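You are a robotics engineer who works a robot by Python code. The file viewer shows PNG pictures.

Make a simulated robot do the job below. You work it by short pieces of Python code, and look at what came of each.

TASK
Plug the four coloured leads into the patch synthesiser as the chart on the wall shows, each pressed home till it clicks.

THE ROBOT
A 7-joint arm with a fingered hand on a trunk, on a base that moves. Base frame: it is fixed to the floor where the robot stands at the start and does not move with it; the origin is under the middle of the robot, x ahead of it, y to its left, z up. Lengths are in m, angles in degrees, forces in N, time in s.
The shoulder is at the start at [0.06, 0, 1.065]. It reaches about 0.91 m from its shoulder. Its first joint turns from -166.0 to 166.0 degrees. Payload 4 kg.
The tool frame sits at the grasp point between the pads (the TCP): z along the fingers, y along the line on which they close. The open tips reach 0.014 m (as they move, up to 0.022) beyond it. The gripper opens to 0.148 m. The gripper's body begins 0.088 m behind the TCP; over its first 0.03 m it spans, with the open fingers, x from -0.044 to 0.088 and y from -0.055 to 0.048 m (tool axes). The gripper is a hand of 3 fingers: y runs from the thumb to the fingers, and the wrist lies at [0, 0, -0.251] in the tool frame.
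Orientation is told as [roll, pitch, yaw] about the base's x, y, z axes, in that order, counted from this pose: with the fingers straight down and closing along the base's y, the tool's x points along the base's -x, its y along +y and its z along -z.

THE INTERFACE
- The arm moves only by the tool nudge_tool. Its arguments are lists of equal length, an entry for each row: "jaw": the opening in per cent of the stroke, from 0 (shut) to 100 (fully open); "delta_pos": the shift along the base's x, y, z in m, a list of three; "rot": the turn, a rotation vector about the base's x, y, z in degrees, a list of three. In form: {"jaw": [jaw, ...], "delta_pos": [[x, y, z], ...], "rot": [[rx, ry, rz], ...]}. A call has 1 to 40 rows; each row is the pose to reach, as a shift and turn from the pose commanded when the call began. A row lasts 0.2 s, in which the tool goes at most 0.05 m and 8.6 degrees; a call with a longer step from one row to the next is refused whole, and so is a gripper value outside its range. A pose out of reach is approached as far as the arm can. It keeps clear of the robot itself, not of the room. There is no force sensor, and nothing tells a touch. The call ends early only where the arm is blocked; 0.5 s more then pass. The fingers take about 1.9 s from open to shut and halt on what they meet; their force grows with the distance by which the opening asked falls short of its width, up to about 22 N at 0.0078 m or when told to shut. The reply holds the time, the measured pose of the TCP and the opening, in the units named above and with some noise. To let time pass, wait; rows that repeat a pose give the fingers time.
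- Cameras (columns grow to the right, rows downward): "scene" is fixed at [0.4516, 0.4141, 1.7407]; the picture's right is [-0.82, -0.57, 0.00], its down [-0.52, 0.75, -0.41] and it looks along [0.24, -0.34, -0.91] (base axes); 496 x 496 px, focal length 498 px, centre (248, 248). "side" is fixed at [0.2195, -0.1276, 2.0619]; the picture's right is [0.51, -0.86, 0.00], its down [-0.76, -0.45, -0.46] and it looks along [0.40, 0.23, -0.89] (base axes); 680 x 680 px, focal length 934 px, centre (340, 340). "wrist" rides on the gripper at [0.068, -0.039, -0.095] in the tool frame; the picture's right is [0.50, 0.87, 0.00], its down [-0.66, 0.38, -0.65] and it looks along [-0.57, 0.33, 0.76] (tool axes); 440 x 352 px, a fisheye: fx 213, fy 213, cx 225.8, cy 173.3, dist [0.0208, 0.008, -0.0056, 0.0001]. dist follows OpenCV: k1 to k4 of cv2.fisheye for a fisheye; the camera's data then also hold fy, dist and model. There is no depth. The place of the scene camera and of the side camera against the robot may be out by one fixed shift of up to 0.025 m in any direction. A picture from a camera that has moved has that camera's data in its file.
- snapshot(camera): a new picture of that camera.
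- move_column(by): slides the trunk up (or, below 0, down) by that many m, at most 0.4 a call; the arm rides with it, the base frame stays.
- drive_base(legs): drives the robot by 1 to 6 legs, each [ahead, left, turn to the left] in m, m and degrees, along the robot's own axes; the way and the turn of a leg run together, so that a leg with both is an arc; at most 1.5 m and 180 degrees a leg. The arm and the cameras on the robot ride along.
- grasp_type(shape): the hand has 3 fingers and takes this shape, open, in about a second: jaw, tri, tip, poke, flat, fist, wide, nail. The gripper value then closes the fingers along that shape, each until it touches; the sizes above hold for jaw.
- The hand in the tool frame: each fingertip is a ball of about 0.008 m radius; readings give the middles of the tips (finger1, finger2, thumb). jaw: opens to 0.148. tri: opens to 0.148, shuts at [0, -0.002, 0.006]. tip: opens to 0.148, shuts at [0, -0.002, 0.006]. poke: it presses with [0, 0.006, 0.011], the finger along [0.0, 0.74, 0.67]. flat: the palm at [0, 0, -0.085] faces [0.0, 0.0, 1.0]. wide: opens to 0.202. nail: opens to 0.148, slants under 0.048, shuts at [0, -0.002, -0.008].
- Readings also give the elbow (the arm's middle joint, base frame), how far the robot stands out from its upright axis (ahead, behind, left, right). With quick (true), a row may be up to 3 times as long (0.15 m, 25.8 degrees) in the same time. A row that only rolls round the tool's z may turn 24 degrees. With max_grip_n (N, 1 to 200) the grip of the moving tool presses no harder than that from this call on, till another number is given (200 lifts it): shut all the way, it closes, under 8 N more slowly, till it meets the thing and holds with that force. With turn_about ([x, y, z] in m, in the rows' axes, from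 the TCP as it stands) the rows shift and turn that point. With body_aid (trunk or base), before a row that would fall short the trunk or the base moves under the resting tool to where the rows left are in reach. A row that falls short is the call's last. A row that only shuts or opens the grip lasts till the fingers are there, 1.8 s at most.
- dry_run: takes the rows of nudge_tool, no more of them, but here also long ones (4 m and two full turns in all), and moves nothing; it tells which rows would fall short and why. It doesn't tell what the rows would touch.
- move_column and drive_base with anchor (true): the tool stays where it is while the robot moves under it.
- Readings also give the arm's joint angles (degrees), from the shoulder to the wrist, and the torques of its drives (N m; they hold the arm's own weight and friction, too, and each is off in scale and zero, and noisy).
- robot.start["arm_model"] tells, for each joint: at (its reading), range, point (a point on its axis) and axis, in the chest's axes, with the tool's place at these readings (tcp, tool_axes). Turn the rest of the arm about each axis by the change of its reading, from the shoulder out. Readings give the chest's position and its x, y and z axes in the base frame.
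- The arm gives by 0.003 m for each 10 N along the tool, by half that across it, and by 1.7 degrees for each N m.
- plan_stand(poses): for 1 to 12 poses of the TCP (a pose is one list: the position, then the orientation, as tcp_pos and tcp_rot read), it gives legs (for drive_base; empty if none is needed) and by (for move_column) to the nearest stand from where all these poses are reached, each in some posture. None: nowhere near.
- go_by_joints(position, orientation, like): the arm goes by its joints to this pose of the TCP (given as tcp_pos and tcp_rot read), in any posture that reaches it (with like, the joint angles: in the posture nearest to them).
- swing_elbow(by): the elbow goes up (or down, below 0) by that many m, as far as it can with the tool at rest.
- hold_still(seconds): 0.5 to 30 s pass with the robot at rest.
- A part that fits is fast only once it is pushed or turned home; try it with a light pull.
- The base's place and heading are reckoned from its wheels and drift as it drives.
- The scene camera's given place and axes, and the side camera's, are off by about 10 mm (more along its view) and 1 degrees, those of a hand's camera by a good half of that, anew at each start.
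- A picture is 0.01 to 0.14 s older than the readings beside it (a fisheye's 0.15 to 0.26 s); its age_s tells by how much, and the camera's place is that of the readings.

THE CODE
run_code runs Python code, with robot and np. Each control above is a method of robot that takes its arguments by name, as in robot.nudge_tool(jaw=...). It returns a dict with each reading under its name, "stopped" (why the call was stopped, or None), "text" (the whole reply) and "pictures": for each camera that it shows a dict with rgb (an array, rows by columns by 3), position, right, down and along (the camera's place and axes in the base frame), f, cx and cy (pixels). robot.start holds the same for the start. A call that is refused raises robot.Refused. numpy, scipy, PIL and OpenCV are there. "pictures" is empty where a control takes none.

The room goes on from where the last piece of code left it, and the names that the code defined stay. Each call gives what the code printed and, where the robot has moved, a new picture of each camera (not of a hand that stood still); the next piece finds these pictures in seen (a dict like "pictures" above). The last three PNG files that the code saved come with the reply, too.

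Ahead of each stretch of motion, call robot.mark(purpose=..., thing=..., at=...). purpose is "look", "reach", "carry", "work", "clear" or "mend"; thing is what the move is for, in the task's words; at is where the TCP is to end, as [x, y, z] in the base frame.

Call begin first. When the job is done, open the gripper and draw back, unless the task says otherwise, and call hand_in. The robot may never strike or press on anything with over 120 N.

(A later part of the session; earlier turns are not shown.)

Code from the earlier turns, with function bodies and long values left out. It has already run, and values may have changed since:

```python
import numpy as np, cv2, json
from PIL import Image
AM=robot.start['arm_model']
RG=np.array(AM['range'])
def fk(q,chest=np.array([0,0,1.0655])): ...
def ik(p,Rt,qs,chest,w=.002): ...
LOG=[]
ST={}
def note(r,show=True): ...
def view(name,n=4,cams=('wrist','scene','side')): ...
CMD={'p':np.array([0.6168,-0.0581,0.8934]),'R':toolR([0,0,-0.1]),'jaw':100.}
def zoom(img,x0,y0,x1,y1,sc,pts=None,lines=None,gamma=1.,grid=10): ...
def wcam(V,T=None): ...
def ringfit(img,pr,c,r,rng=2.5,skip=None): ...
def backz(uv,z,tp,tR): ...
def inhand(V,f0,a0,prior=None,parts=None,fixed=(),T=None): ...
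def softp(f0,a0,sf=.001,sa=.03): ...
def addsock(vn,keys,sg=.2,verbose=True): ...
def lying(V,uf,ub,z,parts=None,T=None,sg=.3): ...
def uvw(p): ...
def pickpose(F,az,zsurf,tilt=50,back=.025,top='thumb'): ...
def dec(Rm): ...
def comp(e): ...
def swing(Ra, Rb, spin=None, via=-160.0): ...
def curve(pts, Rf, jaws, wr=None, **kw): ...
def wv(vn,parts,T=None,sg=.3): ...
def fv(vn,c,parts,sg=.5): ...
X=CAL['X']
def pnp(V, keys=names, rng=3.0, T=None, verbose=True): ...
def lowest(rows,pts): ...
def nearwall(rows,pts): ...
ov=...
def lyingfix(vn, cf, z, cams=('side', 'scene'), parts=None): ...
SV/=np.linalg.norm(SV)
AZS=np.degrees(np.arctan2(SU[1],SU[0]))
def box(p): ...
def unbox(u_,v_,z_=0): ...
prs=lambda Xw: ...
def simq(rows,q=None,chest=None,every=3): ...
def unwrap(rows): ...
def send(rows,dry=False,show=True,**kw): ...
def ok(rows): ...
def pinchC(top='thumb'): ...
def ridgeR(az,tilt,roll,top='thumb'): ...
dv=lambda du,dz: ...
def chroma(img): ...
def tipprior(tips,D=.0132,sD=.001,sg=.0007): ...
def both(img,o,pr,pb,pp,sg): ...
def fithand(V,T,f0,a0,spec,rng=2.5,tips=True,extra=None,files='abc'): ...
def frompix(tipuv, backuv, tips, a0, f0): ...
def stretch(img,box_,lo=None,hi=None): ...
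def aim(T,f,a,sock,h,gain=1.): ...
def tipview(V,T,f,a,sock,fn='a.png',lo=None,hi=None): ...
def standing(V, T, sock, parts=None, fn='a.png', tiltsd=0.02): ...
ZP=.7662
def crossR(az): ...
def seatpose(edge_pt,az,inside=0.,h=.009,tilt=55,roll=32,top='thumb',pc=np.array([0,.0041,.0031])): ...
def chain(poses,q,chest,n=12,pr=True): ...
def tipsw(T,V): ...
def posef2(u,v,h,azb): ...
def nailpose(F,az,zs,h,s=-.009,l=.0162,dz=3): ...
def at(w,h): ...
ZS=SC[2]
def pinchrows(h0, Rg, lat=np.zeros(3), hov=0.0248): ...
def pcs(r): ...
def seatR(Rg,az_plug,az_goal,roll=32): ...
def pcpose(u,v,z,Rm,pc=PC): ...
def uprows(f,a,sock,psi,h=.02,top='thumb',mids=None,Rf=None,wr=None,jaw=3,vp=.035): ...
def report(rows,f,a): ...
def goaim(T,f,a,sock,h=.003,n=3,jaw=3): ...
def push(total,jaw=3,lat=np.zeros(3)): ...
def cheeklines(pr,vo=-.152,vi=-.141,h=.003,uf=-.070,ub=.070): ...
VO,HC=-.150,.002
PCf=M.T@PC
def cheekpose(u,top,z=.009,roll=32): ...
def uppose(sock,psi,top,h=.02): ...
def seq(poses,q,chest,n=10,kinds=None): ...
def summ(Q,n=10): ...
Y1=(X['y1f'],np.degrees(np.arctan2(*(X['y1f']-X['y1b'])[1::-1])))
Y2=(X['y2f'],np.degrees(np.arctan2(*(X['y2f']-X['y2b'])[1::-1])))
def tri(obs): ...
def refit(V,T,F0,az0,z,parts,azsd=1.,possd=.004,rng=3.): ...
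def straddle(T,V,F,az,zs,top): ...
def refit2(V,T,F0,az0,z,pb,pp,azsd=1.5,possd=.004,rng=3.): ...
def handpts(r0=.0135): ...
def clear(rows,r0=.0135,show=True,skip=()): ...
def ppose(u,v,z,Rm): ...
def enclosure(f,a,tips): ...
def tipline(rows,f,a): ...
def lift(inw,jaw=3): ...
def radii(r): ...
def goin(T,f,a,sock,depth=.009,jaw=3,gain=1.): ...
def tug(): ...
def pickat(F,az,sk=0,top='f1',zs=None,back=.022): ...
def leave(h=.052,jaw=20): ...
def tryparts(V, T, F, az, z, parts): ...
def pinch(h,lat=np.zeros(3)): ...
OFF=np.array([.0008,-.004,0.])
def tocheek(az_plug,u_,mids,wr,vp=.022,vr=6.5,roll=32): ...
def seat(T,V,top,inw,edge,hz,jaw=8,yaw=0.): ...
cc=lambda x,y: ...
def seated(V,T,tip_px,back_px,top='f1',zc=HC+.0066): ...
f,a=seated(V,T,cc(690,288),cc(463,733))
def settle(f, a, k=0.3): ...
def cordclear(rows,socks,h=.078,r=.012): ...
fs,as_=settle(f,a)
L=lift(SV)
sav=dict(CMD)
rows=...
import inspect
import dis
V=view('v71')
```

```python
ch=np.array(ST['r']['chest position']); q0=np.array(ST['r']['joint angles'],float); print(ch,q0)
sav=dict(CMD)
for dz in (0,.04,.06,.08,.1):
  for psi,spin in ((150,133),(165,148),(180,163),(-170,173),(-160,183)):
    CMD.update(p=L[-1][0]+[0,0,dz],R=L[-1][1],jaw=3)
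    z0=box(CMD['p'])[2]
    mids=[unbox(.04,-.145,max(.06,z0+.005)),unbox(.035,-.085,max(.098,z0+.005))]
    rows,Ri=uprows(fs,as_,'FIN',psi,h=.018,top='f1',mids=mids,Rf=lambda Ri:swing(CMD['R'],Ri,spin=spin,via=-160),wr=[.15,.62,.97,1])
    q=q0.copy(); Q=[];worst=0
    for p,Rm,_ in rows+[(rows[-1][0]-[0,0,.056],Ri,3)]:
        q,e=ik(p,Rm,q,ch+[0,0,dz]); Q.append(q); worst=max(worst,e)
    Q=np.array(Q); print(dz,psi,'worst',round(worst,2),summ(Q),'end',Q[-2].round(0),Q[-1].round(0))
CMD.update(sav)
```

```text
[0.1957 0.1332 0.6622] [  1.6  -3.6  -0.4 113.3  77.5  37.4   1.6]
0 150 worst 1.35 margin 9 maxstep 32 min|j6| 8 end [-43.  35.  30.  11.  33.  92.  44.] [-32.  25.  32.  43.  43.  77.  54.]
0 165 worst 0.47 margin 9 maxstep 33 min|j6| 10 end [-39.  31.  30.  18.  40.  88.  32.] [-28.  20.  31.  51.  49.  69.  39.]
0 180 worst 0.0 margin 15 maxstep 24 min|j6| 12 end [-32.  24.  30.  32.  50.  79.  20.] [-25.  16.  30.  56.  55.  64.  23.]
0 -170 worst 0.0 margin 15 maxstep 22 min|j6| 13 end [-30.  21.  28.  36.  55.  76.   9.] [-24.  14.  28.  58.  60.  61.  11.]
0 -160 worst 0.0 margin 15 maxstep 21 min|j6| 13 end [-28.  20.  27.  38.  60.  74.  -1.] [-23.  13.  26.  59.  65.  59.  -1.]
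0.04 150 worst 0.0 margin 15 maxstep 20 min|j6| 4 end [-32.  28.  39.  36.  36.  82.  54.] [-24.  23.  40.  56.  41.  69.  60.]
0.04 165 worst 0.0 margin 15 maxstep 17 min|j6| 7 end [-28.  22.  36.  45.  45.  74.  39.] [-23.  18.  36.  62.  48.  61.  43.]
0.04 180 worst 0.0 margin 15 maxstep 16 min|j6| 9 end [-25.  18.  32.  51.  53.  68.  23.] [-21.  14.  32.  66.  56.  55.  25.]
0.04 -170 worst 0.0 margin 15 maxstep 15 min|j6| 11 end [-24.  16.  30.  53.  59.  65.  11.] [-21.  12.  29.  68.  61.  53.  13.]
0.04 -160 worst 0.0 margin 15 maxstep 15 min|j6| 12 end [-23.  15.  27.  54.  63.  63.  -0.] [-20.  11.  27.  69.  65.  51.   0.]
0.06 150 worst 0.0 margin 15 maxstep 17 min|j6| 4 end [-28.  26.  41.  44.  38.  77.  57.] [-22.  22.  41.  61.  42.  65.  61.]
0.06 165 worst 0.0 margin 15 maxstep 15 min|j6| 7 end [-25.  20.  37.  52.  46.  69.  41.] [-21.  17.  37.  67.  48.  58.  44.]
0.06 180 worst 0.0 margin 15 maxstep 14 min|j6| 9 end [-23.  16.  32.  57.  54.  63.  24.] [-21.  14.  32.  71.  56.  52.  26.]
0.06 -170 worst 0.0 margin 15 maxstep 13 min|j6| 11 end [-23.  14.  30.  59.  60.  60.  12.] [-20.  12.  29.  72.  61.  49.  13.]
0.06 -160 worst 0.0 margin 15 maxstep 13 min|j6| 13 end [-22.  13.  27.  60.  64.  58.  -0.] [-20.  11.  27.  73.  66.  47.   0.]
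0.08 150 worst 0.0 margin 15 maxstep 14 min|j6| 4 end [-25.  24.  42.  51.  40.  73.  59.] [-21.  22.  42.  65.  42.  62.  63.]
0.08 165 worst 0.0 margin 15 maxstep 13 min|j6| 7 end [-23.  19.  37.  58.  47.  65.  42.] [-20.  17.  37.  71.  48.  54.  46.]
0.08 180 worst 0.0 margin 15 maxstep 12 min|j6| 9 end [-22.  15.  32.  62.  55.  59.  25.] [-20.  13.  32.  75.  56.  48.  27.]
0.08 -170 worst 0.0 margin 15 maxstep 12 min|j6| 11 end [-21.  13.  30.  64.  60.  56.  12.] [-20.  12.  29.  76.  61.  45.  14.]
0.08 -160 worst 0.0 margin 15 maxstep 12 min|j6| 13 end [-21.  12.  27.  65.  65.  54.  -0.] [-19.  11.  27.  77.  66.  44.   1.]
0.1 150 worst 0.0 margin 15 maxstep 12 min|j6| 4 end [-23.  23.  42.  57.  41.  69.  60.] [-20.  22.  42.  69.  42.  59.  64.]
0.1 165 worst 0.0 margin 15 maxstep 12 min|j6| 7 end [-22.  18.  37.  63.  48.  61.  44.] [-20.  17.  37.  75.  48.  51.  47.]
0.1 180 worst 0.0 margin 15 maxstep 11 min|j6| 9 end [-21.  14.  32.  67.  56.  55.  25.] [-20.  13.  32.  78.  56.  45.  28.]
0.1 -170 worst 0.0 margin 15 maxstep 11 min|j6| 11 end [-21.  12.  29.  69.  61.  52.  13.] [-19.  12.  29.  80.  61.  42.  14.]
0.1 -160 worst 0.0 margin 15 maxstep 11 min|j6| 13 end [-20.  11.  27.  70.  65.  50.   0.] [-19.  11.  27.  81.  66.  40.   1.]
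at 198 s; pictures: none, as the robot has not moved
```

```python
print(Y1,Y2)
for dz in (0,.04,.06,.08):
    c_=ch+[0,0,dz]
    for nm,(F,az) in (('y1',(Y1[0],Y1[1])),('y2',(Y2[0],Y2[1]))):
        F=np.array(F)
        if len(F)==2: F=np.r_[F,ZP]
        G,Rg=pickat(F,az,0)
        up=uppose('FIN',170,'f1',.03)
        Rs=seatR(Rg,az,AZS,32); ck=(pcpose(.04,VO,.01,Rs,PCf),Rs)
        q,e=ik(*up,np.array([-25,20,37,52,46,69,41.]),c_)
        Q,w=seq([up,(G,Rg),ck,uppose('EIN',150,'f1',.03)],q,c_,kinds=[(-175,-160),None,(133,-160)])
        print(dz,nm,round(w,2),summ(Q),Q[10].round(0),Q[20].round(0),Q[30].round(0))
```

```text
(array([ 0.804 , -0.0525,  0.7662]), np.float64(-33.43858509471969)) (array([ 0.7621, -0.08  ,  0.7661]), np.float64(-41.399454787330875))
0 y1 0.02 margin 0 maxstep 49 min|j6| 1 [104. -25.  87. 106.  88.  -6. 172.] [ 42. -12.  46. 108. 145.  16. 119.] [117. -43. 118.  29.  96.  81.  24.]
0 y2 0.01 margin 0 maxstep 48 min|j6| 0 [ 98. -31.  75. 110.  93.  -4. 172.] [ 37. -12.  41. 108. 144.  15. 119.] [118. -42. 120.  29.  94.  81.  25.]
0.04 y1 0.01 margin 0 maxstep 75 min|j6| 1 [108. -26.  93. 111.  89. -13. 172.] [ 41. -10.  46. 113. 151.  12. 109.] [105. -39. 114.  49.  91.  69.  25.]
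0.04 y2 0.01 margin 0 maxstep 62 min|j6| 1 [101. -31.  81. 115.  95. -11. 172.] [ 34.  -9.  39. 113. 151.  11. 109.] [107. -38. 118.  49.  88.  68.  26.]
0.06 y1 0.01 margin 0 maxstep 83 min|j6| 0 [111. -26.  97. 114.  90. -16. 172.] [ 42.  -8.  48. 116. 155.   9. 104.] [101. -38. 112.  55.  91.  64.  25.]
0.06 y2 0.01 margin 0 maxstep 68 min|j6| 1 [103. -32.  84. 118.  95. -14. 172.] [ 32.  -8.  38. 116. 155.   9. 104.] [103. -36. 117.  55.  87.  64.  27.]
0.08 y1 0.01 margin 0 maxstep 103 min|j6| 0 [-65.  14. -79. 116.  90. -20. 172.] [-134.   -6. -127.  118.  159.    7.   98.] [-82.  26. -71.  61.  92.  60.  24.]
0.08 y2 0.01 margin 0 maxstep 54 min|j6| 0 [106. -32.  88. 120.  96. -18. 172.] [ 30.  -6.  37. 118. 159.   7.  98.] [100. -36. 117.  61.  86.  59.  28.]
at 198 s; pictures: none, as the robot has not moved
```

```python
for dz in (0,.04,.06):
    c_=ch+[0,0,dz]
    for nm,(F,az) in (('y1',Y1),('y2',Y2)):
        G,Rg=pickat(F,az,0)
        q,e=ik(CMD['p'],CMD['R'],q0,c_)
        Q,w=seq([(CMD['p'],CMD['R']),(G,Rg)],q,c_)
        print(dz,nm,round(w,2),summ(Q)); print(Q[::2].round(0))
for e in LOG[-30:]:
    print({k:(np.round(v,3).tolist() if k in('joint angles','chest position','tcp_pos') else None) for k,v in e.items() if k in('joint angles','chest position','tcp_pos')})
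```

```text
0 y1 0.01 margin 0 maxstep 42 min|j6| 1
[[ -2. -10.   3. 112. 155.  12. 103.]
 [  1. -12.   3. 113. 142.   4. 115.]
 [  7. -13.   7. 112. 123.  -2. 132.]
 [ 17. -12.  16. 111.  96.  -6. 158.]
 [ 72. -15.  65. 109.  83.  -6. 172.]
 [104. -25.  87. 106.  88.  -6. 172.]]
0 y2 0.0 margin 0 maxstep 25 min|j6| 0
[[ -2. -10.   3. 112. 155.  12. 103.]
 [  2. -14.   4. 114. 140.   4. 117.]
 [ 11. -16.  10. 115. 120.  -2. 137.]
 [ 28. -17.  24. 114.  95.  -5. 162.]
 [ 68. -21.  56. 113.  88.  -5. 172.]
 [ 98. -31.  75. 110.  93.  -4. 172.]]
0.04 y1 0.01 margin 0 maxstep 44 min|j6| 1
[[-10.  -8.  -4. 117. 164.  11.  91.]
 [ -8. -10.  -5. 118. 153.   1. 101.]
 [ -4. -11.  -2. 118. 135.  -8. 118.]
 [ 10. -11.   9. 117. 100. -13. 153.]
 [ 84. -14.  77. 115.  83. -14. 172.]
 [108. -26.  93. 111.  89. -13. 172.]]
0.04 y2 0.0 margin 0 maxstep 26 min|j6| 0
[[-10.  -8.  -4. 117. 164.  11.  91.]
 [ -7. -12.  -4. 119. 152.  -0. 103.]
 [  1. -14.   2. 120. 130.  -9. 125.]
 [ 26. -15.  23. 120.  98. -13. 158.]
 [ 73. -20.  63. 118.  88. -12. 172.]
 [101. -31.  81. 115.  95. -11. 172.]]
0.06 y1 0.73 margin 0 maxstep 61 min|j6| 1
[[ 81.   3.  92. 119. 164.   1.  85.]
 [100.   4. 109. 120. 150. -10.  98.]
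 [120.   1. 125. 120. 130. -15. 120.]
 [146.  -2. 147. 119.  88. -18. 163.]
 [ 92. -14.  86. 117.  84. -17. 172.]
 [111. -26.  97. 114.  90. -16. 172.]]
0.06 y2 4.19 margin 0 maxstep 63 min|j6| 1
[[ 81.   3.  92. 119. 164.   1.  85.]
 [106.   6. 116. 122. 146. -12. 103.]
 [138.   3. 142. 123. 120. -16. 132.]
 [148.   1. 147. 122.  79. -17. 172.]
 [156.  -2. 147. 120.  77. -17. 172.]
 [103. -32.  84. 118.  95. -14. 172.]]
{'tcp_pos': [0.643, 0.295, 0.822], 'joint angles': [-45.7, 19.0, 5.0, 103.3, -50.9, 85.1, -13.4], 'chest position': [0.195, 0.134, 0.808]}
{'tcp_pos': [0.64, 0.294, 0.839], 'joint angles': [-45.6, 17.4, 5.1, 102.4, -50.5, 86.6, -15.5], 'chest position': [0.195, 0.134, 0.808]}
{'tcp_pos': [0.622, 0.49, 0.883], 'joint angles': [-24.7, 10.8, 8.0, 92.6, 29.3, 60.0, -43.0], 'chest position': [0.195, 0.134, 0.808]}
{'tcp_pos': [0.624, 0.492, 0.868], 'joint angles': [-27.5, 12.8, 7.9, 90.4, 22.8, 60.7, -38.0], 'chest position': [0.195, 0.134, 0.808]}
{'tcp_pos': [0.624, 0.49, 0.858], 'joint angles': [-27.2, 12.8, 8.0, 92.2, 23.3, 59.0, -39.0], 'chest position': [0.195, 0.134, 0.808]}
{'tcp_pos': [0.622, 0.49, 0.835], 'joint angles': [-26.8, 13.4, 8.4, 95.8, 24.2, 54.9, -41.0], 'chest position': [0.196, 0.133, 0.807]}
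{'tcp_pos': [0.622, 0.49, 0.837], 'joint angles': [-27.0, 13.5, 8.4, 94.9, 23.6, 56.1, -40.3], 'chest position': [0.196, 0.135, 0.808]}
{'tcp_pos': [0.622, 0.492, 0.893], 'joint angles': [-27.2, 12.2, 8.3, 86.8, 21.9, 64.5, -36.1], 'chest position': [0.195, 0.135, 0.808]}
{'tcp_pos': [0.793, 0.208, 0.957], 'joint angles': [-7.8, -2.6, -6.0, 106.9, 32.8, 25.7, 19.8], 'chest position': [0.195, 0.134, 0.808]}
{'tcp_pos': [0.794, 0.208, 0.811], 'joint angles': [-11.2, -2.6, -9.2, 106.9, 32.6, 25.4, 19.9], 'chest position': [0.196, 0.133, 0.662]}
{'tcp_pos': [0.795, 0.21, 0.789], 'joint angles': [-11.7, -2.0, -9.6, 110.4, 37.9, 22.0, 14.3], 'chest position': [0.196, 0.133, 0.662]}
{'tcp_pos': [0.794, 0.209, 0.777], 'joint angles': [-11.9, -1.4, -9.9, 112.1, 42.1, 20.5, 10.0], 'chest position': [0.196, 0.133, 0.662]}
{'tcp_pos': [0.762, 0.258, 0.834], 'joint angles': [-10.8, -3.9, -13.1, 109.4, 65.4, 40.4, 14.3], 'chest position': [0.196, 0.133, 0.662]}
{'tcp_pos': [0.762, 0.26, 0.833], 'joint angles': [-11.0, -4.1, -12.9, 109.9, 65.6, 39.9, 14.1], 'chest position': [0.196, 0.133, 0.662]}
{'tcp_pos': [0.762, 0.261, 0.827], 'joint angles': [-11.2, -4.0, -12.8, 111.1, 67.1, 39.0, 12.3], 'chest position': [0.196, 0.133, 0.662]}
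{'tcp_pos': [0.761, 0.26, 0.843], 'joint angles': [-10.9, -4.4, -12.6, 108.5, 63.7, 40.5, 16.5], 'chest position': [0.196, 0.133, 0.662]}
{'tcp_pos': [0.668, 0.34, 0.883], 'joint angles': [-19.3, 9.7, 26.8, 67.5, -32.2, 91.4, -46.0], 'chest position': [0.196, 0.133, 0.662]}
{'tcp_pos': [0.669, 0.34, 0.876], 'joint angles': [-15.5, 14.9, 26.5, 58.1, -21.4, 98.6, -50.8], 'chest position': [0.196, 0.133, 0.662]}
{'tcp_pos': [0.666, 0.339, 0.862], 'joint angles': [-16.0, 13.8, 26.3, 62.5, -22.8, 96.2, -49.7], 'chest position': [0.196, 0.133, 0.662]}
{'tcp_pos': [0.668, 0.341, 0.839], 'joint angles': [-15.1, 12.2, 26.1, 69.0, -22.0, 91.1, -48.4], 'chest position': [0.196, 0.133, 0.662]}
{'tcp_pos': [0.669, 0.339, 0.84], 'joint angles': [-15.2, 12.8, 26.1, 67.6, -21.8, 92.3, -49.0], 'chest position': [0.196, 0.134, 0.662]}
{'tcp_pos': [0.668, 0.341, 0.897], 'joint angles': [-18.9, 17.8, 26.3, 50.3, -25.5, 104.4, -51.5], 'chest position': [0.196, 0.133, 0.662]}
{'tcp_pos': [0.858, 0.152, 0.797], 'joint angles': [-12.7, 11.6, 1.3, 92.5, -51.5, 39.7, 127.7], 'chest position': [0.196, 0.133, 0.662]}
{'tcp_pos': [0.859, 0.156, 0.777], 'joint angles': [-13.8, 12.4, 0.4, 95.2, -54.9, 37.6, 132.4], 'chest position': [0.196, 0.133, 0.662]}
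{'tcp_pos': [0.774, 0.26, 0.834], 'joint angles': [3.5, 0.5, -2.4, 107.4, 74.3, 48.7, 0.3], 'chest position': [0.196, 0.133, 0.662]}
{'tcp_pos': [0.77, 0.263, 0.833], 'joint angles': [1.7, -3.6, -0.3, 112.3, 76.1, 37.7, 3.2], 'chest position': [0.196, 0.133, 0.662]}
{'tcp_pos': [0.769, 0.267, 0.828], 'joint angles': [1.3, -3.7, -0.1, 113.4, 77.6, 36.8, 1.8], 'chest position': [0.196, 0.133, 0.662]}
{'tcp_pos': [0.769, 0.265, 0.828], 'joint angles': [1.5, -3.6, -0.3, 113.3, 77.6, 37.2, 1.6], 'chest position': [0.196, 0.133, 0.662]}
{'tcp_pos': [0.77, 0.263, 0.83], 'joint angles': [1.6, -3.7, -0.3, 112.8, 76.3, 37.5, 2.9], 'chest position': [0.196, 0.133, 0.662]}
{'tcp_pos': [0.768, 0.262, 0.829], 'joint angles': [1.6, -3.6, -0.4, 113.3, 77.5, 37.4, 1.6], 'chest position': [0.196, 0.133, 0.662]}
at 198 s; pictures: none, as the robot has not moved
```

```python
import types
used=set()
for n in [k for k,v in list(globals().items()) if inspect.isfunction(v)]:
    fn=globals()[n]
    def walk(co):
        for ins in dis.get_instructions(co):
            if ins.opname in('LOAD_GLOBAL','LOAD_NAME'): used.add((ins.argval,n))
        for c in co.co_consts:
            if isinstance(c,types.CodeType): walk(c)
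    walk(fn.__code__)
gl={}
for g,n in used:
    if g in globals() and not inspect.isfunction(globals()[g]) and not inspect.ismodule(globals()[g]) and not inspect.isclass(globals()[g]): gl.setdefault(g,[]).append(n)
print(gl)
print(robot.start['arm_model'])
```

```text
{'OFF': ['tipline', 'report', 'uprows', 'pcpose', 'nailpose', 'tocheek', 'clear', 'cordclear', 'posef2'], 'SU': ['box', 'unbox', 'clear', 'dv'], 'VIEWS': ['wv', 'bundle', 'addsock', 'fv', 'view'], 'CMD': ['curve', 'goin', 'lift', 'goaim', 'push', 'aim', 'uprows', 'pinch', 'tug', 'seat', 'unwrap', 'way', 'tocheek', 'send', 'leave'], 'ZS': ['clear', 'report', 'seated', 'cheeklines', 'seat', 'cordclear'], 'OBS': ['add', 'bundle', 'addsock'], 'CAMR': ['bundle', 'toolpose'], 'keys': ['res'], 'X': ['uprows', 'clear', 'cordclear', 'uppose'], 'GEO': ['report', 'aim', 'uprows', 'tipview', 'fithand', 'show', 'goaim', 'fitplug', 'frompix', 'ov', 'tipline'], 'SV': ['box', 'unbox', 'clear'], 'CAL': ['fithand', 'refit2', 'standing', 'lyingfix', 'circ', 'aim', 'inhand', 'tipview', 'fv', 'wray', 'prc', 'pnp', 'prs', 'wproj', 'bundle', 'fixcam', 'tri', 'pri', 'wv', 'lying', 'addsock', 'refit'], 'M': ['uppose', 'seated'], 'RG': ['summ', 'ik'], 'LOG': ['send', 'note'], 'PAIR': ['seat', 'pinchC', 'straddle'], 'HA': ['seated'], 'PCf': ['tocheek', 'cheekpose', 'ppose'], 'D0': ['handR', 'dec', 'rpy', 'comp'], 'SC': ['unbox', 'seat', 'clear', 'box'], 'VO': ['cheekpose', 'tocheek'], 'c': ['prc'], 'VW': ['uvw', 'clear'], 'TOP': ['handR', 'pickpose'], 'goal': ['at'], 'ST': ['pinchC', 'simq', 'note', 'view'], 'ORG': ['uvw', 'clear'], 'tipsW': ['res'], 'names': ['res', 'bundle'], 'PNP_S': ['pnp'], 'S0': ['prs', 'fixcam', 'tri', 'fv', 'unpack', 'prc', 'bundle', 'onz', 'res'], 'tR': ['pri'], 'p0': ['dv', 'at'], 'UW': ['uvw', 'clear'],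 'TIPO': ['bundle'], 'PT': ['fk'], 'ZT': ['cheeklines', 'pickat', 'clear', 'posef2'], 'PC': ['cheekpose'], 'AM': ['fk'], 'O': ['res'], 'FILLED': ['clear'], 'tf2': ['posef2', 'nailpose'], 'AX': ['fk'], 'HC': ['tocheek', 'cheekpose'], 'cams': ['unpack', 'res'], 'full': ['lying'], 'robot': ['snap', 'send'], 'CAMP': ['toolpose', 'bundle'], 'W0': ['bundle'], 'AZS': ['tocheek', 'posef2', 'cheekpose'], 'C0': ['onz'], 'inh': ['inhand'], 'PW': ['wray', 'wproj'], 'tp': ['pri'], 'q0': ['fk'], 'zlow': ['at'], 'tipobs': ['res'], 'KEY': ['report'], 'HF': ['seated']}
{'at': [9.75, 2.58, 0.5, 114.8, -0.03, 62.61, -99.24], 'range': [[-164.0, 164.0], [-84.0, 118.0], [-147.0, 147.0], [2.0, 147.0], [-164.0, 164.0], [-115.0, 115.0], [-172.0, 172.0]], 'point': [[0.06, 0.0, -0.1617], [0.06, -0.0001, 0.0002], [0.0645, -0.0008, 0.1011], [0.1109, -0.0085, 0.3348], [0.2182, -0.026, 0.3196], [0.4109, -0.0573, 0.2185], [0.4109, -0.0573, 0.1485]], 'axis': [[0.0, 0.0001, -1.0], [0.1693, 0.9856, 0.0001], [0.0444, -0.0077, 0.999], [0.1607, 0.987, 0.0005], [0.8764, -0.1425, -0.46], [0.1605, 0.987, 0.0], [0.0001, 0.0, -1.0]], 'slides': [False, False, False, False, False, False, False], 'tcp': [0.4109, -0.0573, -0.0322], 'tool_axes': [[-1.0, 0.0, -0.0001], [0.0, 1.0, 0.0], [0.0001, 0.0, -1.0]]}
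at 198 s; pictures: none, as the robot has not moved
```

```python
q0=np.array(AM['at'],float); names=['FAST','TIN','FIN','EIN','LEFT','SLOW','TOUT','FOUT','EOUT','RIGHT']
qn=np.array(ST['r']['joint angles'],float)
print(fk(qn,ch)[0],CMD['p'])
sav=dict(CMD)
for dz in (0,.04,.06,.08,.1):
  for psi,spin in ((150,133),(165,148),(180,163),(-170,173)):
    CMD.update(p=L[-1][0]+[0,0,dz],R=L[-1][1],jaw=3)
    z0=box(CMD['p'])[2]
    mids=[unbox(.04,-.145,max(.06,z0+.005)),unbox(.035,-.085,max(.098,z0+.005))]
    rows,Ri=uprows(fs,as_,'FIN',psi,h=.018,top='f1',mids=mids,Rf=lambda Ri:swing(CMD['R'],Ri,spin=spin,via=-160),wr=[.15,.62,.97,1])
    q=qn.copy(); Q=[];worst=0
    for p,Rm,_ in rows+[(rows[-1][0]-[0,0,.056],Ri,3)]:
        q,e=ik(p,Rm,q,ch+[0,0,dz]); Q.append(q); worst=max(worst,e)
    Q=np.array(Q); print(dz,psi,'worst',round(worst,2),summ(Q),'end',Q[-2].round(0),Q[-1].round(0))
CMD.update(sav)
for dz in (0,.04,.06,.1):
    c_=ch+[0,0,dz]
    for nm,(F,az) in (('y1',Y1),('y2',Y2)):
        G,Rg=pickat(F,az,0)
        q,e=ik(CMD['p'],CMD['R'],qn,c_)
        Q,w=seq([(CMD['p'],CMD['R']),(G,Rg)],q,c_)
        print(dz,nm,round(w,2),summ(Q),Q[0].round(0),Q[-1].round(0))
```

```text
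[0.769  0.2638 0.8279] [0.7704 0.2629 0.8258]
0 150 worst 1.35 margin 0 maxstep 30 min|j6| 33 end [-42.  40. -18.  14.  -3. 115. -62.] [-48.  29. -18.  44.  -6.  98. -58.]
0 165 worst 0.47 margin 0 maxstep 33 min|j6| 35 end [-33.  36.  19.  20. -29. 112. -71.] [-27.  24.  20.  52. -22.  93. -64.]
0 180 worst 0.0 margin 6 maxstep 24 min|j6| 37 end [-25.  29.  26.  34. -25. 104. -82.] [-19.  22.  27.  57. -20.  88. -79.]
0 -170 worst 0.0 margin 10 maxstep 22 min|j6| 38 end [-23.  27.  25.  37. -20. 101. -92.] [-18.  20.  25.  59. -16.  86. -90.]
0.04 150 worst 0.0 margin 5 maxstep 20 min|j6| 29 end [-25.  34.  36.  37. -39. 107. -48.] [-18.  28.  37.  57. -34.  94. -42.]
0.04 165 worst 0.0 margin 15 maxstep 17 min|j6| 32 end [-21.  28.  33.  46. -30.  98. -62.] [-17.  23.  33.  64. -27.  86. -59.]
0.04 180 worst 0.0 margin 21 maxstep 16 min|j6| 34 end [-19.  23.  29.  52. -22.  92. -79.] [-16.  20.  28.  68. -20.  80. -77.]
0.04 -170 worst 0.0 margin 24 maxstep 15 min|j6| 36 end [-18.  22.  26.  54. -17.  90. -90.] [-16.  18.  26.  70. -15.  78. -89.]
0.06 150 worst 0.0 margin 11 maxstep 17 min|j6| 29 end [-21.  31.  38.  46. -37. 102. -45.] [-16.  28.  38.  63. -34.  90. -41.]
0.06 165 worst 0.0 margin 20 maxstep 15 min|j6| 32 end [-19.  26.  33.  53. -29.  94. -61.] [-16.  23.  33.  68. -27.  82. -58.]
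0.06 180 worst 0.0 margin 26 maxstep 14 min|j6| 34 end [-18.  22.  29.  58. -21.  88. -78.] [-15.  19.  28.  72. -20.  76. -76.]
0.06 -170 worst 0.0 margin 28 maxstep 13 min|j6| 36 end [-17.  20.  26.  60. -16.  85. -90.] [-15.  18.  26.  74. -15.  74. -89.]
0.08 150 worst 0.0 margin 16 maxstep 14 min|j6| 29 end [-19.  29.  38.  53. -35.  97. -43.] [-15.  27.  38.  67. -34.  86. -39.]
0.08 165 worst 0.0 margin 24 maxstep 13 min|j6| 31 end [-17.  24.  34.  59. -28.  89. -60.] [-15.  22.  33.  72. -27.  79. -57.]
0.08 180 worst 0.0 margin 30 maxstep 12 min|j6| 34 end [-17.  20.  29.  64. -20.  83. -77.] [-15.  19.  28.  76. -20.  73. -75.]
0.08 -170 worst 0.0 margin 33 maxstep 12 min|j6| 36 end [-16.  19.  26.  66. -15.  81. -90.] [-15.  17.  26.  78. -15.  70. -88.]
0.1 150 worst 0.0 margin 20 maxstep 12 min|j6| 29 end [-17.  28.  39.  59. -35.  93. -42.] [-14.  27.  38.  71. -34.  83. -38.]
0.1 165 worst 0.0 margin 28 maxstep 12 min|j6| 31 end [-16.  23.  34.  65. -27.  85. -58.] [-14.  22.  33.  76. -27.  75. -55.]
0.1 180 worst 0.0 margin 34 maxstep 11 min|j6| 34 end [-16.  20.  29.  69. -20.  80. -77.] [-15.  19.  28.  80. -20.  69. -74.]
0.1 -170 worst 0.0 margin 37 maxstep 11 min|j6| 36 end [-16.  18.  26.  70. -15.  77. -89.] [-15.  17.  25.  81. -15.  67. -88.]
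0 y1 0.0 margin 33 maxstep 19 min|j6| 19 [  2.  -3.  -0. 113.  77.  37.   2.] [ 31.   2.  22. 108. -50.  27. 121.]
0 y2 0.0 margin 31 maxstep 19 min|j6| 20 [  2.  -3.  -0. 113.  77.  37.   2.] [ 68.  -3.  55. 112. -49.  29. 125.]
0.04 y1 0.01 margin 27 maxstep 29 min|j6| 11 [  2.  -1.  -0. 118.  87.  36. -10.] [ 31.   4.  23. 113. -64.  24. 135.]
0.04 y2 0.0 margin 25 maxstep 22 min|j6| 13 [  2.  -1.  -0. 118.  87.  36. -10.] [108. -22.  83. 117.  -0.  14.  87.]
0.06 y1 0.01 margin 25 maxstep 40 min|j6| 8 [  2.   0.  -0. 121.  92.  36. -16.] [ 28.   5.  20. 115. -72.  22. 144.]
0.06 y2 0.0 margin 22 maxstep 26 min|j6| 9 [  2.   0.  -0. 121.  92.  36. -16.] [111. -25.  85. 119.  15.  11.  74.]
0.1 y1 0.01 margin 21 maxstep 6 min|j6| 2 [  1.   3.  -1. 125. 102.  37. -29.] [  5.   8.  -5. 119.  92. -19. -17.]
0.1 y2 0.03 margin 18 maxstep 13 min|j6| 1 [  1.   3.  -1. 125. 102.  37. -29.] [ -5.   5. -16. 123.  94. -23. -14.]
at 198 s; pictures: none, as the robot has not moved
```

```python
robot.mark(purpose='carry',thing='blue lead',at=[float(v) for v in X['FIN']+[0,0,.05]])
r=send(L,max_grip_n=12); print(radii(r))
if radii(r).mean()>.0118:
    r=robot.move_column(by=.04); note(r,False); print(r['text'][:600])
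    CMD['p']=CMD['p']+[0,0,.04]
    print(np.array(r['tcp_pos'])-CMD['p'],radii(r))
    z0=box(CMD['p']+OFF)[2]; print(z0)
    mids=[unbox(.04,-.14,.082),unbox(.035,-.085,.1)]
    rows,Ri=uprows(fs,as_,'FIN',170,h=.018,top='f1',mids=mids,Rf=lambda Ri:swing(CMD['R'],Ri,spin=153,via=-160),wr=[.2,.62,.97,1])
    tipline(rows,fs,as_); clear(rows); cordclear(rows,['EOUT','TIN']); simq(rows); print(ok(rows))
```

```text
t 199.7 err mm [ 0.4 -2.2  0.4] deg [-0.1 -0.1  0.1] w 0.0151 tips [[5.8, 3.9, 3.7], [-11.4, 7.1, 4.5], [0.0, -15.0, 5.1]] 
  q [2.1, -3.9, -0.6, 110.6, 73.2, 38.8, 6.5] tau [0.03, -7.55, -0.04, -6.85, 0.74, -0.09, 0.04]
[0.007  0.0134 0.015 ]
time_s: 200.8
tcp_pos: [0.7717, 0.2593, 0.8818]
tcp_rot: [-9.7, 66.3, -152.7]
width: 0.0151
shape: jaw
fingertips: [[0.0057, 0.0039, 0.002], [-0.0114, 0.0071, 0.0045], [0.0, -0.015, 0.0051]]
joint angles: [2.8, -3.9, 0.1, 110.4, 73.1, 38.8, 6.7]
joint torques: [0.24, -8.19, -0.01, -7.34, 0.61, 0.02, 0.09]
elbow: [0.271, 0.1338, 1.0396]
trunk travel left (down, up): [-0.137, 0.453]
robot x, y, heading: [0.1961, 0.132, -0.2]
stands out: [0.597, 0.323, 0.328, 0.306]
chest position: [0.1962, 0.133, 0.7016]
chest axes: [[1.0, -0.0024, 0.0], [0.0024, 1.0, -0.0001], [0.0, 0.0001, 1.0]]
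[ 0.0004 -0.0007 -0.002 ] [0.0069 0.0134 0.015 ]
0.06974299883962809
1:[96, -140, 59] 3:[94, -135, 60] 5:[92, -129, 61] 7:[89, -122, 61] 9:[86, -115, 60] 11:[82, -108, 60] 13:[78, -100, 59] 15:[73, -92, 57] 17:[68, -82, 55] 19:[62, -71, 52] 21:[54, -51, 48] 23:[45, -28, 46] 25:[38, -8, 43] 27:[31, 1, 41] 29:[29, 0, 18]
1:synth/f21 44 | 2:synth/f21 47 | 3:synth/f21 51 | 4:synth/f21 55 | 5:EOUT/th2 57 | 6:EOUT/th2 55 | 7:EOUT/th2 54 | 8:EOUT/th2 53 | 9:EOUT/th2 53 | 10:EOUT/th2 53 | 11:EOUT/th2 54 | 12:EOUT/th2 56 | 13:EOUT/th1 57 | 14:EOUT/th1 59 | 15:EOUT/th1 60 | 16:EOUT/th1 61 | 17:EOUT/th1 62 | 18:EOUT/th1 62 | 19:EOUT/th1 61 | 20:EOUT/th1 59 | 21:EOUT/th1 58 | 22:EOUT/th1 57 | 23:EOUT/th1 58 | 24:TIN/f11 60 | 25:TIN/f11 56 | 26:TIN/f10 54 | 27:TIN/f10 52 | 28:TIN/f10 46 | 29:TIN/f10 39
1:EOUT/th2 51 | 2:EOUT/th2 48 | 3:EOUT/th2 45 | 4:EOUT/th2 42 | 5:EOUT/th2 40 | 6:EOUT/th2 38 | 7:EOUT/th2 36 | 8:EOUT/th2 35 | 9:EOUT/th2 35 | 10:EOUT/th2 35 | 11:EOUT/th2 35 | 12:EOUT/th2 35 | 13:EOUT/th2 36 | 14:EOUT/th2 36 | 15:EOUT/th1 37 | 16:EOUT/th1 37 | 17:EOUT/th1 37 | 18:EOUT/th1 36 | 19:EOUT/th1 35 | 20:EOUT/th1 31 | 21:EOUT/th1 28 | 22:EOUT/th1 26 | 23:EOUT/th1 26 | 24:EOUT/th1 29 | 25:TIN/f11 27 | 26:TIN/f10 25 | 27:TIN/f10 25 | 28:TIN/f20 22 | 29:TIN/f21 15
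1 [  3.  -4.   1. 110.  71.  38.   7.] 0.0
4 [  2.  -6.   4. 107.  56.  34.   6.] 0.0
7 [  2.  -6.   9. 103.  36.  34.   7.] 0.0
10 [ 1. -5. 13. 98. 18. 38.  7.] 0.0
13 [-0. -3. 17. 91.  4. 46.  1.] 0.0
16 [-3.  1. 20. 84. -6. 55. -8.] 0.0
19 [ -7.   6.  23.  75. -14.  66. -21.] 0.0
22 [-13.  13.  26.  65. -21.  78. -34.] 0.0
25 [-19.  21.  29.  53. -26.  90. -49.] 0.0
28 [-22.  27.  31.  45. -28.  98. -66.] 0.0
29 [-20.  26.  32.  48. -28.  96. -68.] 0.0
every row is in reach
True
at 201 s; pictures: scene, wrist, side
```

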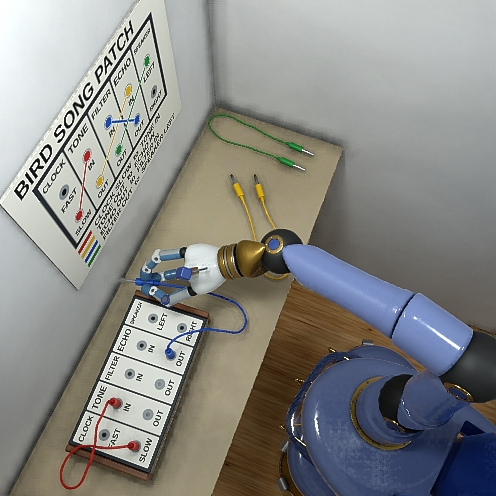

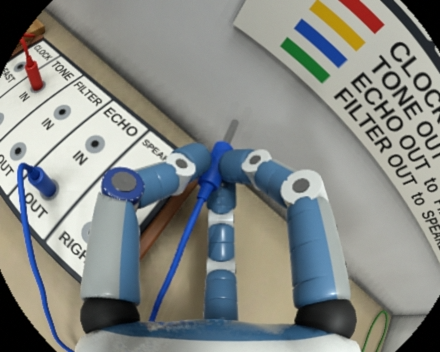

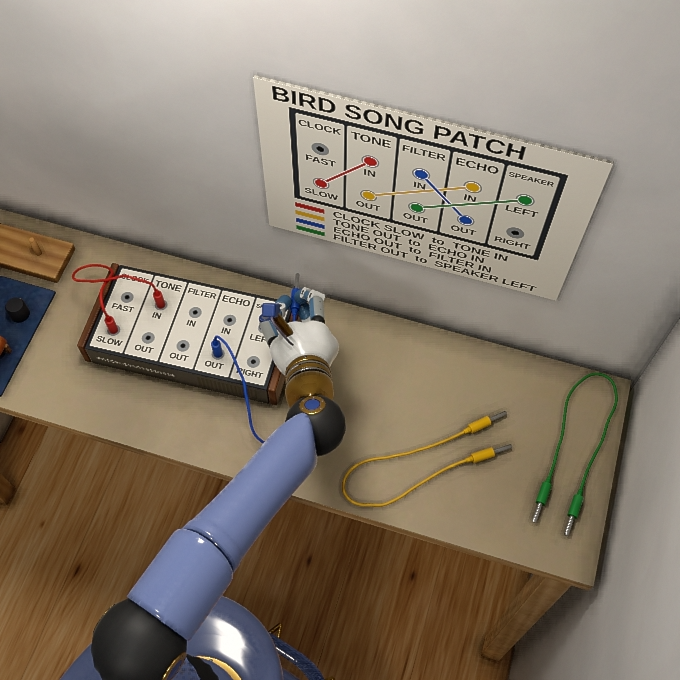

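```python
V=view('v72'); T=pnp(V)
zoom(V['wrist']['f32'],170,100,280,230,8,gamma=.8).save('a.png')
ov(V,f,a).save('b.png')
for e in LOG[-16:]: print(e.get('time_s'),np.round(np.hypot(*np.array(e['fingertips'])[:,:2].T),4))
```

```text
pnp ['FAST', 'TIN', 'FIN', 'EIN', 'FOUT', 'EOUT', 'RIGHT'] shift mm [ 1.  -2.4  0.2] deg [0.14 0.04 0.13] cost 1.7
177.0 [0.0113 0.0124 0.0145]
178.6 [0.0113 0.0124 0.0145]
179.8 [0.0113 0.0124 0.0145]
181.8 [0.0092 0.0124 0.0133]
182.7 [0.0106 0.0118 0.0133]
184.0 [0.0215 0.0228 0.0212]
189.4 [0.0221 0.0228 0.0217]
191.2 [0.0073 0.0152 0.0145]
194.3 [0.0077 0.0136 0.0138]
195.0 [0.0042 0.012  0.0142]
196.1 [0.0088 0.0116 0.0155]
196.8 [0.0088 0.0105 0.0172]
197.7 [0.0076 0.0149 0.0158]
198.4 [0.0101 0.013  0.0168]
199.7 [0.007  0.0134 0.015 ]
200.8 [0.0069 0.0134 0.015 ]
at 201 s; pictures: a.png, b.png
```

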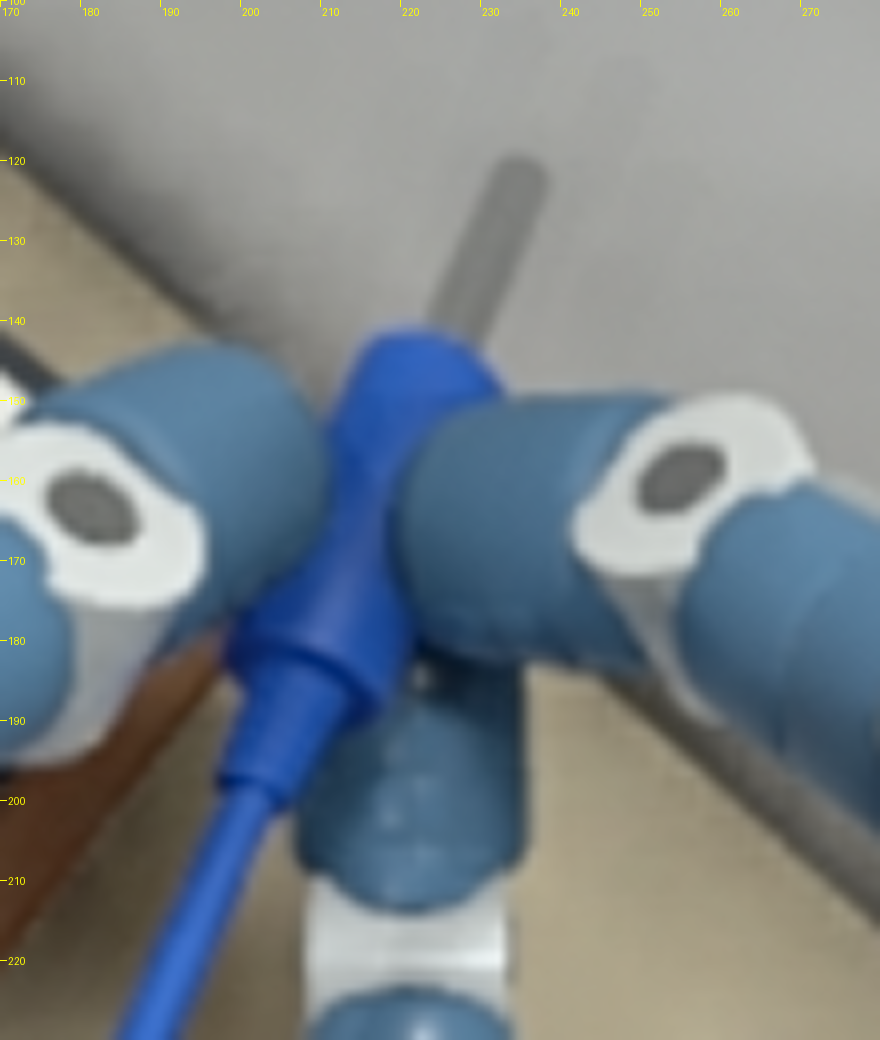

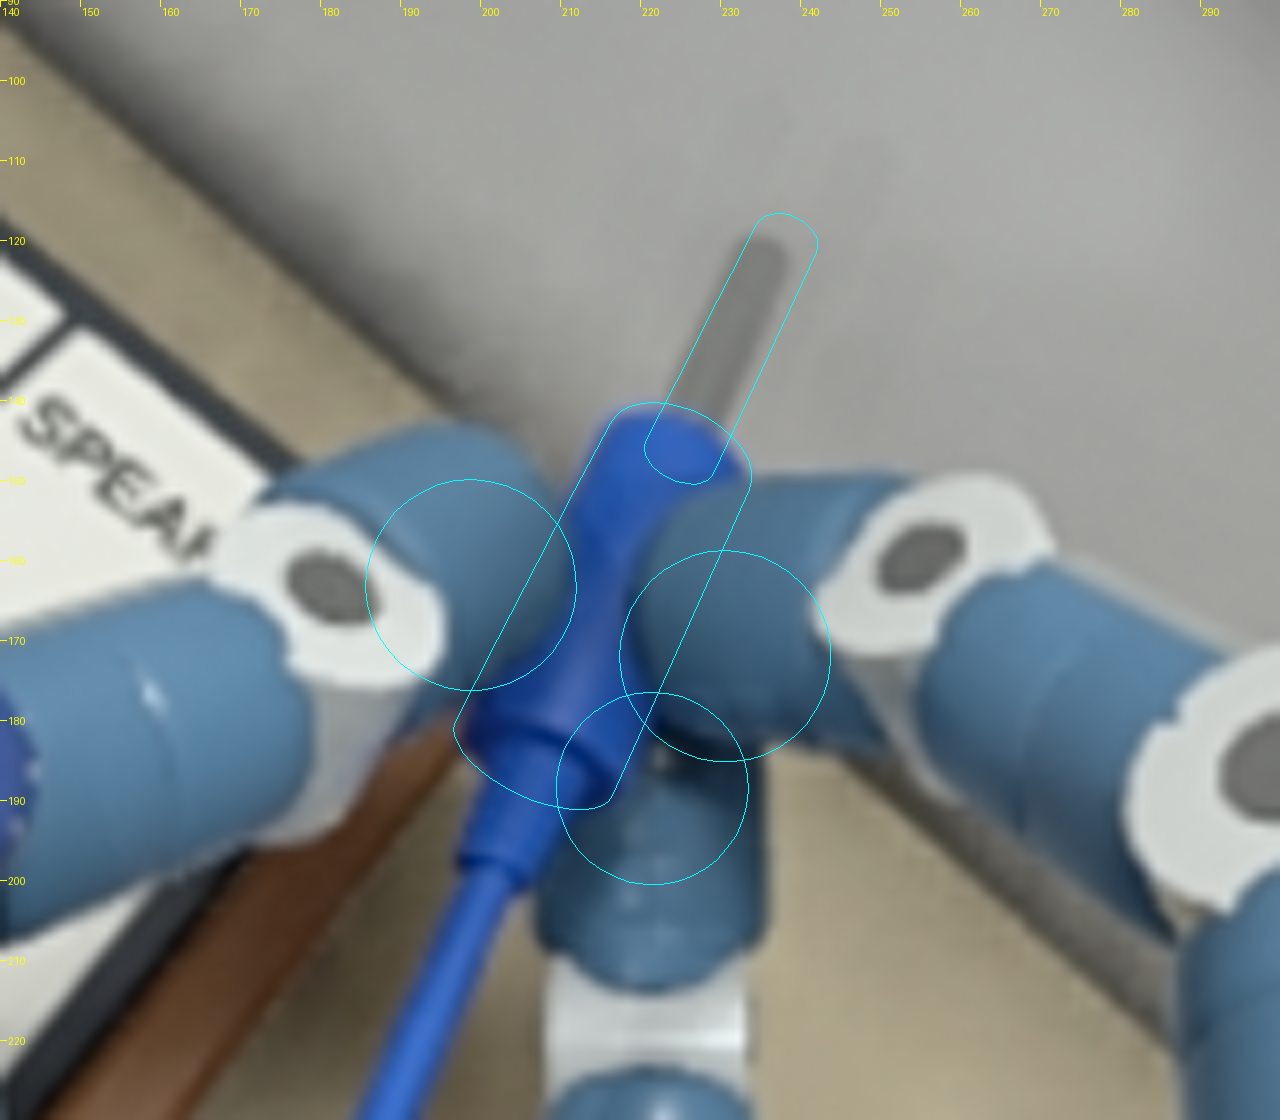

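```python
f1_,a1_=frompix(np.array([235,122.]),np.array([209,183.]),V['r']['fingertips'],a,f)
spec={'wrist':([('side','Rb',1,-.031,-.027,3),('side','Rb',-1,-.006,-.002,3),('side','Rb',-1,-.032,-.030,1),('front',[-45,-30,-15,0,15,30,45]),('back',[-110,-125,110,125])],[('side','Rp',1,.010,.026,6),('side','Rp',-1,.010,.026,6),('tip',)])}
f1_,a1_=fithand(V,T,f1_,a1_,spec); enclosure(f1_,a1_,V['r']['fingertips'])
```

```text
f [0.0041 0.     0.0274] a [0.3698 0.1399 0.9185] theta 23.3 tip [0.015  0.0041 0.0545] cost 8.0 tip dist [0.013  0.0123 0.0126] axial [-0.0222 -0.0258 -0.0241]
gaps between the tips, round the barrel [ 86. 172. 102.]
at 201 s; pictures: a.png
```

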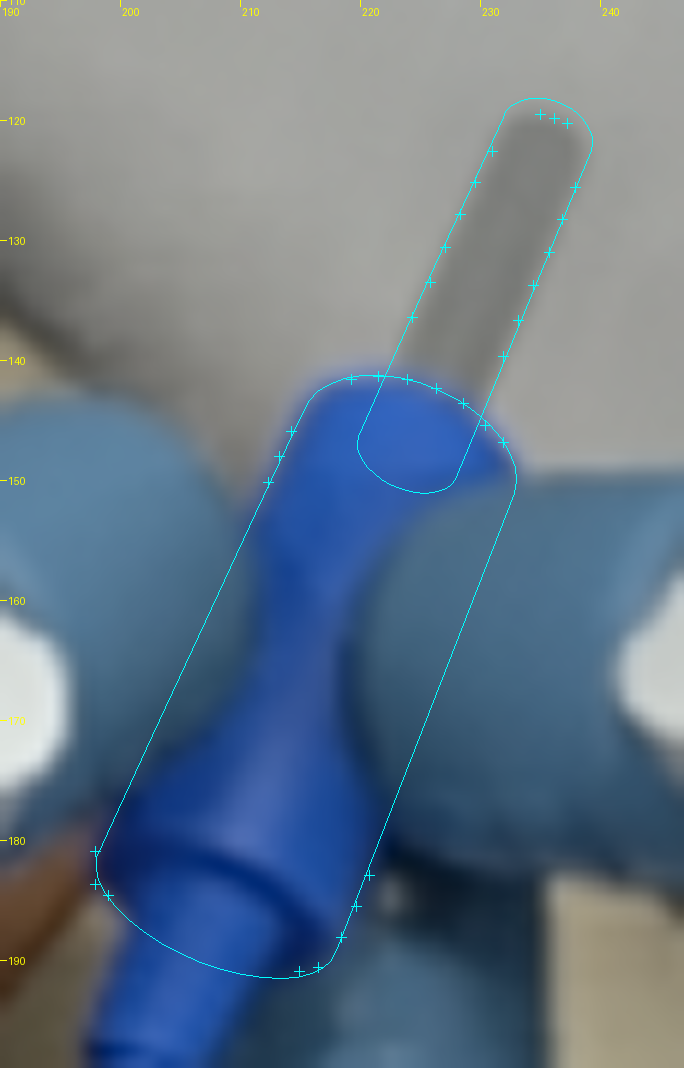

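```python
for e in LOG[-60:]:
    t=np.array(e['fingertips']); print(e.get('time_s'),np.round(np.hypot(*t[:,:2].T),4),t[:,2],e.get('cmd',{}).get('jaw'),e['width'],np.round(box(np.array(e['tcp_pos'])),3))
```

```text
89.5 [0.0121 0.0135 0.0114] [0.0037 0.0049 0.0039] 3.0 0.0168 [0.026 0.054 0.066]
90.9 [0.0121 0.0135 0.0114] [0.0037 0.0049 0.0039] 3.0 0.0168 [0.026 0.055 0.056]
92.2 [0.0121 0.0135 0.0114] [0.0037 0.0049 0.0039] 3 0.0168 [0.025 0.055 0.044]
93.4 [0.0115 0.0138 0.0089] [0.0021 0.0037 0.0025] 3 0.0163 [0.027 0.055 0.033]
94.1 [0.0115 0.0138 0.0093] [0.0021 0.0037 0.0036] 3 0.0163 [0.025 0.054 0.027]
95.5 [0.0119 0.0153 0.0085] [0.002  0.0037 0.0022] 3 0.0163 [0.026 0.054 0.02 ]
96.0 [0.0119 0.0137 0.0086] [0.002  0.0035 0.002 ] 3 0.0164 [0.025 0.053 0.02 ]
96.9 [0.0117 0.0143 0.0104] [0.004  0.0046 0.0029] 3 0.0155 [0.026 0.054 0.022]
98.9 [0.0236 0.0226 0.0227] [0.0067 0.0056 0.0054] 20 0.0312 [0.024 0.043 0.085]
102.7 [0.0228 0.0226 0.0227] [0.0057 0.0056 0.0054] 20.0 0.0305 [ 0.058 -0.234 -0.01 ]
105.1 [0.0109 0.0119 0.0115] [0.0029 0.0037 0.0014] 5 0.0198 [ 0.065 -0.241 -0.041]
106.8 [0.0113 0.0105 0.0115] [0.0052 0.0061 0.0052] 5 0.0072 [ 0.059 -0.293  0.012]
107.7 [0.0783 0.0795 0.0789] [0.008  0.0064 0.007 ] None 0.1408 [ 0.061 -0.293  0.012]
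110.1 [0.0227 0.0231 0.0263] [-0.0079 -0.0085 -0.0081] 20 0.0299 [ 0.047 -0.238 -0.022]
112.0 [0.0227 0.0227 0.0232] [-0.0077 -0.0078 -0.0086] 20 0.0297 [ 0.049 -0.271 -0.052]
113.8 [0.0167 0.0183 0.0179] [-0.0087 -0.0095 -0.0084] 0 0.0208 [ 0.036 -0.256 -0.054]
115.5 [0.0146 0.0183 0.0109] [-0.0103 -0.0095 -0.0085] 0 0.0151 [ 0.036 -0.257 -0.028]
118.8 [0.0235 0.0273 0.0235] [-0.0076 -0.0081 -0.0084] 22 0.0338 [ 0.03  -0.358 -0.055]
120.9 [0.0223 0.023  0.0228] [-0.0076 -0.0082 -0.0078] 20.0 0.0292 [-0.043 -0.238 -0.036]
122.5 [0.0172 0.0173 0.0158] [-0.0094 -0.0089 -0.0084] 0 0.0193 [-0.043 -0.236 -0.055]
124.0 [0.0144 0.0166 0.0146] [-0.0097 -0.009  -0.009 ] 0 0.0171 [-0.043 -0.238 -0.028]
126.7 [0.0134 0.0166 0.0146] [-0.0094 -0.009  -0.009 ] 0 0.0162 [-0.036 -0.095  0.   ]
128.4 [0.0244 0.0277 0.0274] [-0.007  -0.0087 -0.0084] 22 0.0372 [-0.036 -0.095  0.   ]
129.4 [0.0244 0.0245 0.0242] [-0.007  -0.0084 -0.0078] 22 0.0311 [-0.035 -0.095  0.045]
130.3 [0.0797 0.0799 0.078 ] [0.0054 0.0054 0.0068] None 0.1406 [-0.035 -0.095  0.045]
133.2 [0.0211 0.0209 0.0216] [0.0057 0.0052 0.006 ] 20.0 0.0287 [-0.033 -0.08   0.037]
139.8 [0.0132 0.0137 0.0124] [0.0026 0.0028 0.0023] 8 0.0223 [-0.031 -0.081  0.014]
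142.4 [0.0145 0.0137 0.0124] [0.0031 0.0028 0.0023] 8 0.0223 [-0.071 -0.084  0.014]
146.0 [0.0137 0.0156 0.0161] [0.0044 0.0037 0.0038] 8 0.023 [-0.068 -0.084  0.007]
147.2 [0.0124 0.0147 0.0139] [0.003  0.0035 0.0044] 3 0.0196 [-0.071 -0.084  0.025]
150.7 [0.0128 0.0145 0.0139] [0.004  0.004  0.0044] 3.0 0.0194 [-0.032  0.109  0.069]
151.8 [0.0128 0.0137 0.0124] [0.004  0.0042 0.0033] 3 0.0191 [-0.03   0.11   0.053]
153.0 [0.0128 0.0139 0.0124] [0.004  0.0044 0.0033] 3 0.0196 [-0.031  0.109  0.044]
154.8 [0.0113 0.0132 0.0107] [0.002  0.0033 0.0022] 3 0.02 [-0.032  0.109  0.021]
155.7 [0.0114 0.0143 0.012 ] [0.0026 0.0032 0.0028] 3 0.0192 [-0.032  0.11   0.023]
156.9 [0.0202 0.0217 0.0202] [0.0052 0.0049 0.0061] 20 0.0278 [-0.032  0.111  0.079]
160.8 [0.0232 0.0226 0.0218] [0.0061 0.0058 0.006 ] 20.0 0.0305 [ 0.051 -0.211  0.143]
163.1 [0.0232 0.0226 0.0218] [0.0061 0.0058 0.006 ] None 0.0305 [ 0.052 -0.21  -0.003]
164.1 [0.0232 0.0226 0.0218] [0.0061 0.0058 0.006 ] 20 0.0305 [ 0.053 -0.209 -0.025]
166.0 [0.0078 0.0138 0.0141] [0.0007 0.0036 0.0035] 8 0.023 [ 0.051 -0.209 -0.037]
168.3 [0.0119 0.014  0.0147] [0.0044 0.0053 0.0046] 8 0.0184 [ 0.035 -0.153  0.019]
168.9 [0.0119 0.0126 0.0147] [0.0044 0.0041 0.0046] 8 0.0186 [ 0.035 -0.151  0.019]
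169.8 [0.0142 0.0126 0.0147] [0.0037 0.0041 0.0046] 8 0.017 [ 0.036 -0.15   0.013]
171.1 [0.0119 0.0122 0.0145] [0.0037 0.0044 0.0053] 3 0.0176 [ 0.035 -0.151  0.029]
177.0 [0.0113 0.0124 0.0145] [0.0041 0.0041 0.0053] 3.0 0.0162 [-0.032 -0.048  0.069]
178.6 [0.0113 0.0124 0.0145] [0.0041 0.0041 0.0053] 3 0.0149 [-0.03  -0.048  0.062]
179.8 [0.0113 0.0124 0.0145] [0.0041 0.0041 0.0053] 3 0.0147 [-0.033 -0.048  0.048]
181.8 [0.0092 0.0124 0.0133] [0.0019 0.0041 0.0039] 3 0.0169 [-0.031 -0.047  0.025]
182.7 [0.0106 0.0118 0.0133] [0.0034 0.004  0.0039] 3 0.0163 [-0.031 -0.049  0.026]
184.0 [0.0215 0.0228 0.0212] [0.0064 0.0063 0.005 ] 20 0.0292 [-0.031 -0.047  0.083]
189.4 [0.0221 0.0228 0.0217] [0.0057 0.0063 0.0064] 20.0 0.0294 [ 0.096 -0.282 -0.017]
191.2 [0.0073 0.0152 0.0145] [0.0013 0.0046 0.0034] 8 0.0213 [ 0.099 -0.279 -0.037]
194.3 [0.0077 0.0136 0.0138] [0.0033 0.0052 0.0049] 8 0.016 [ 0.047 -0.155  0.02 ]
195.0 [0.0042 0.012  0.0142] [0.0012 0.0057 0.0041] 8 0.0145 [ 0.045 -0.151  0.019]
196.1 [0.0088 0.0116 0.0155] [0.0032 0.0026 0.0053] 8 0.0167 [ 0.044 -0.146  0.014]
196.8 [0.0088 0.0105 0.0172] [0.0032 0.0033 0.006 ] 8 0.0175 [ 0.044 -0.149  0.014]
197.7 [0.0076 0.0149 0.0158] [0.0034 0.0054 0.0049] 8 0.0165 [ 0.044 -0.151  0.016]
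198.4 [0.0101 0.013  0.0168] [0.0027 0.0049 0.0057] 8 0.017 [ 0.042 -0.151  0.015]
199.7 [0.007  0.0134 0.015 ] [0.0037 0.0045 0.0051] 3 0.0151 [ 0.044 -0.156  0.03 ]
200.8 [0.0069 0.0134 0.015 ] [0.002  0.0045 0.0051] None 0.0151 [ 0.045 -0.155  0.068]
at 201 s; pictures: none, as the robot has not moved
```

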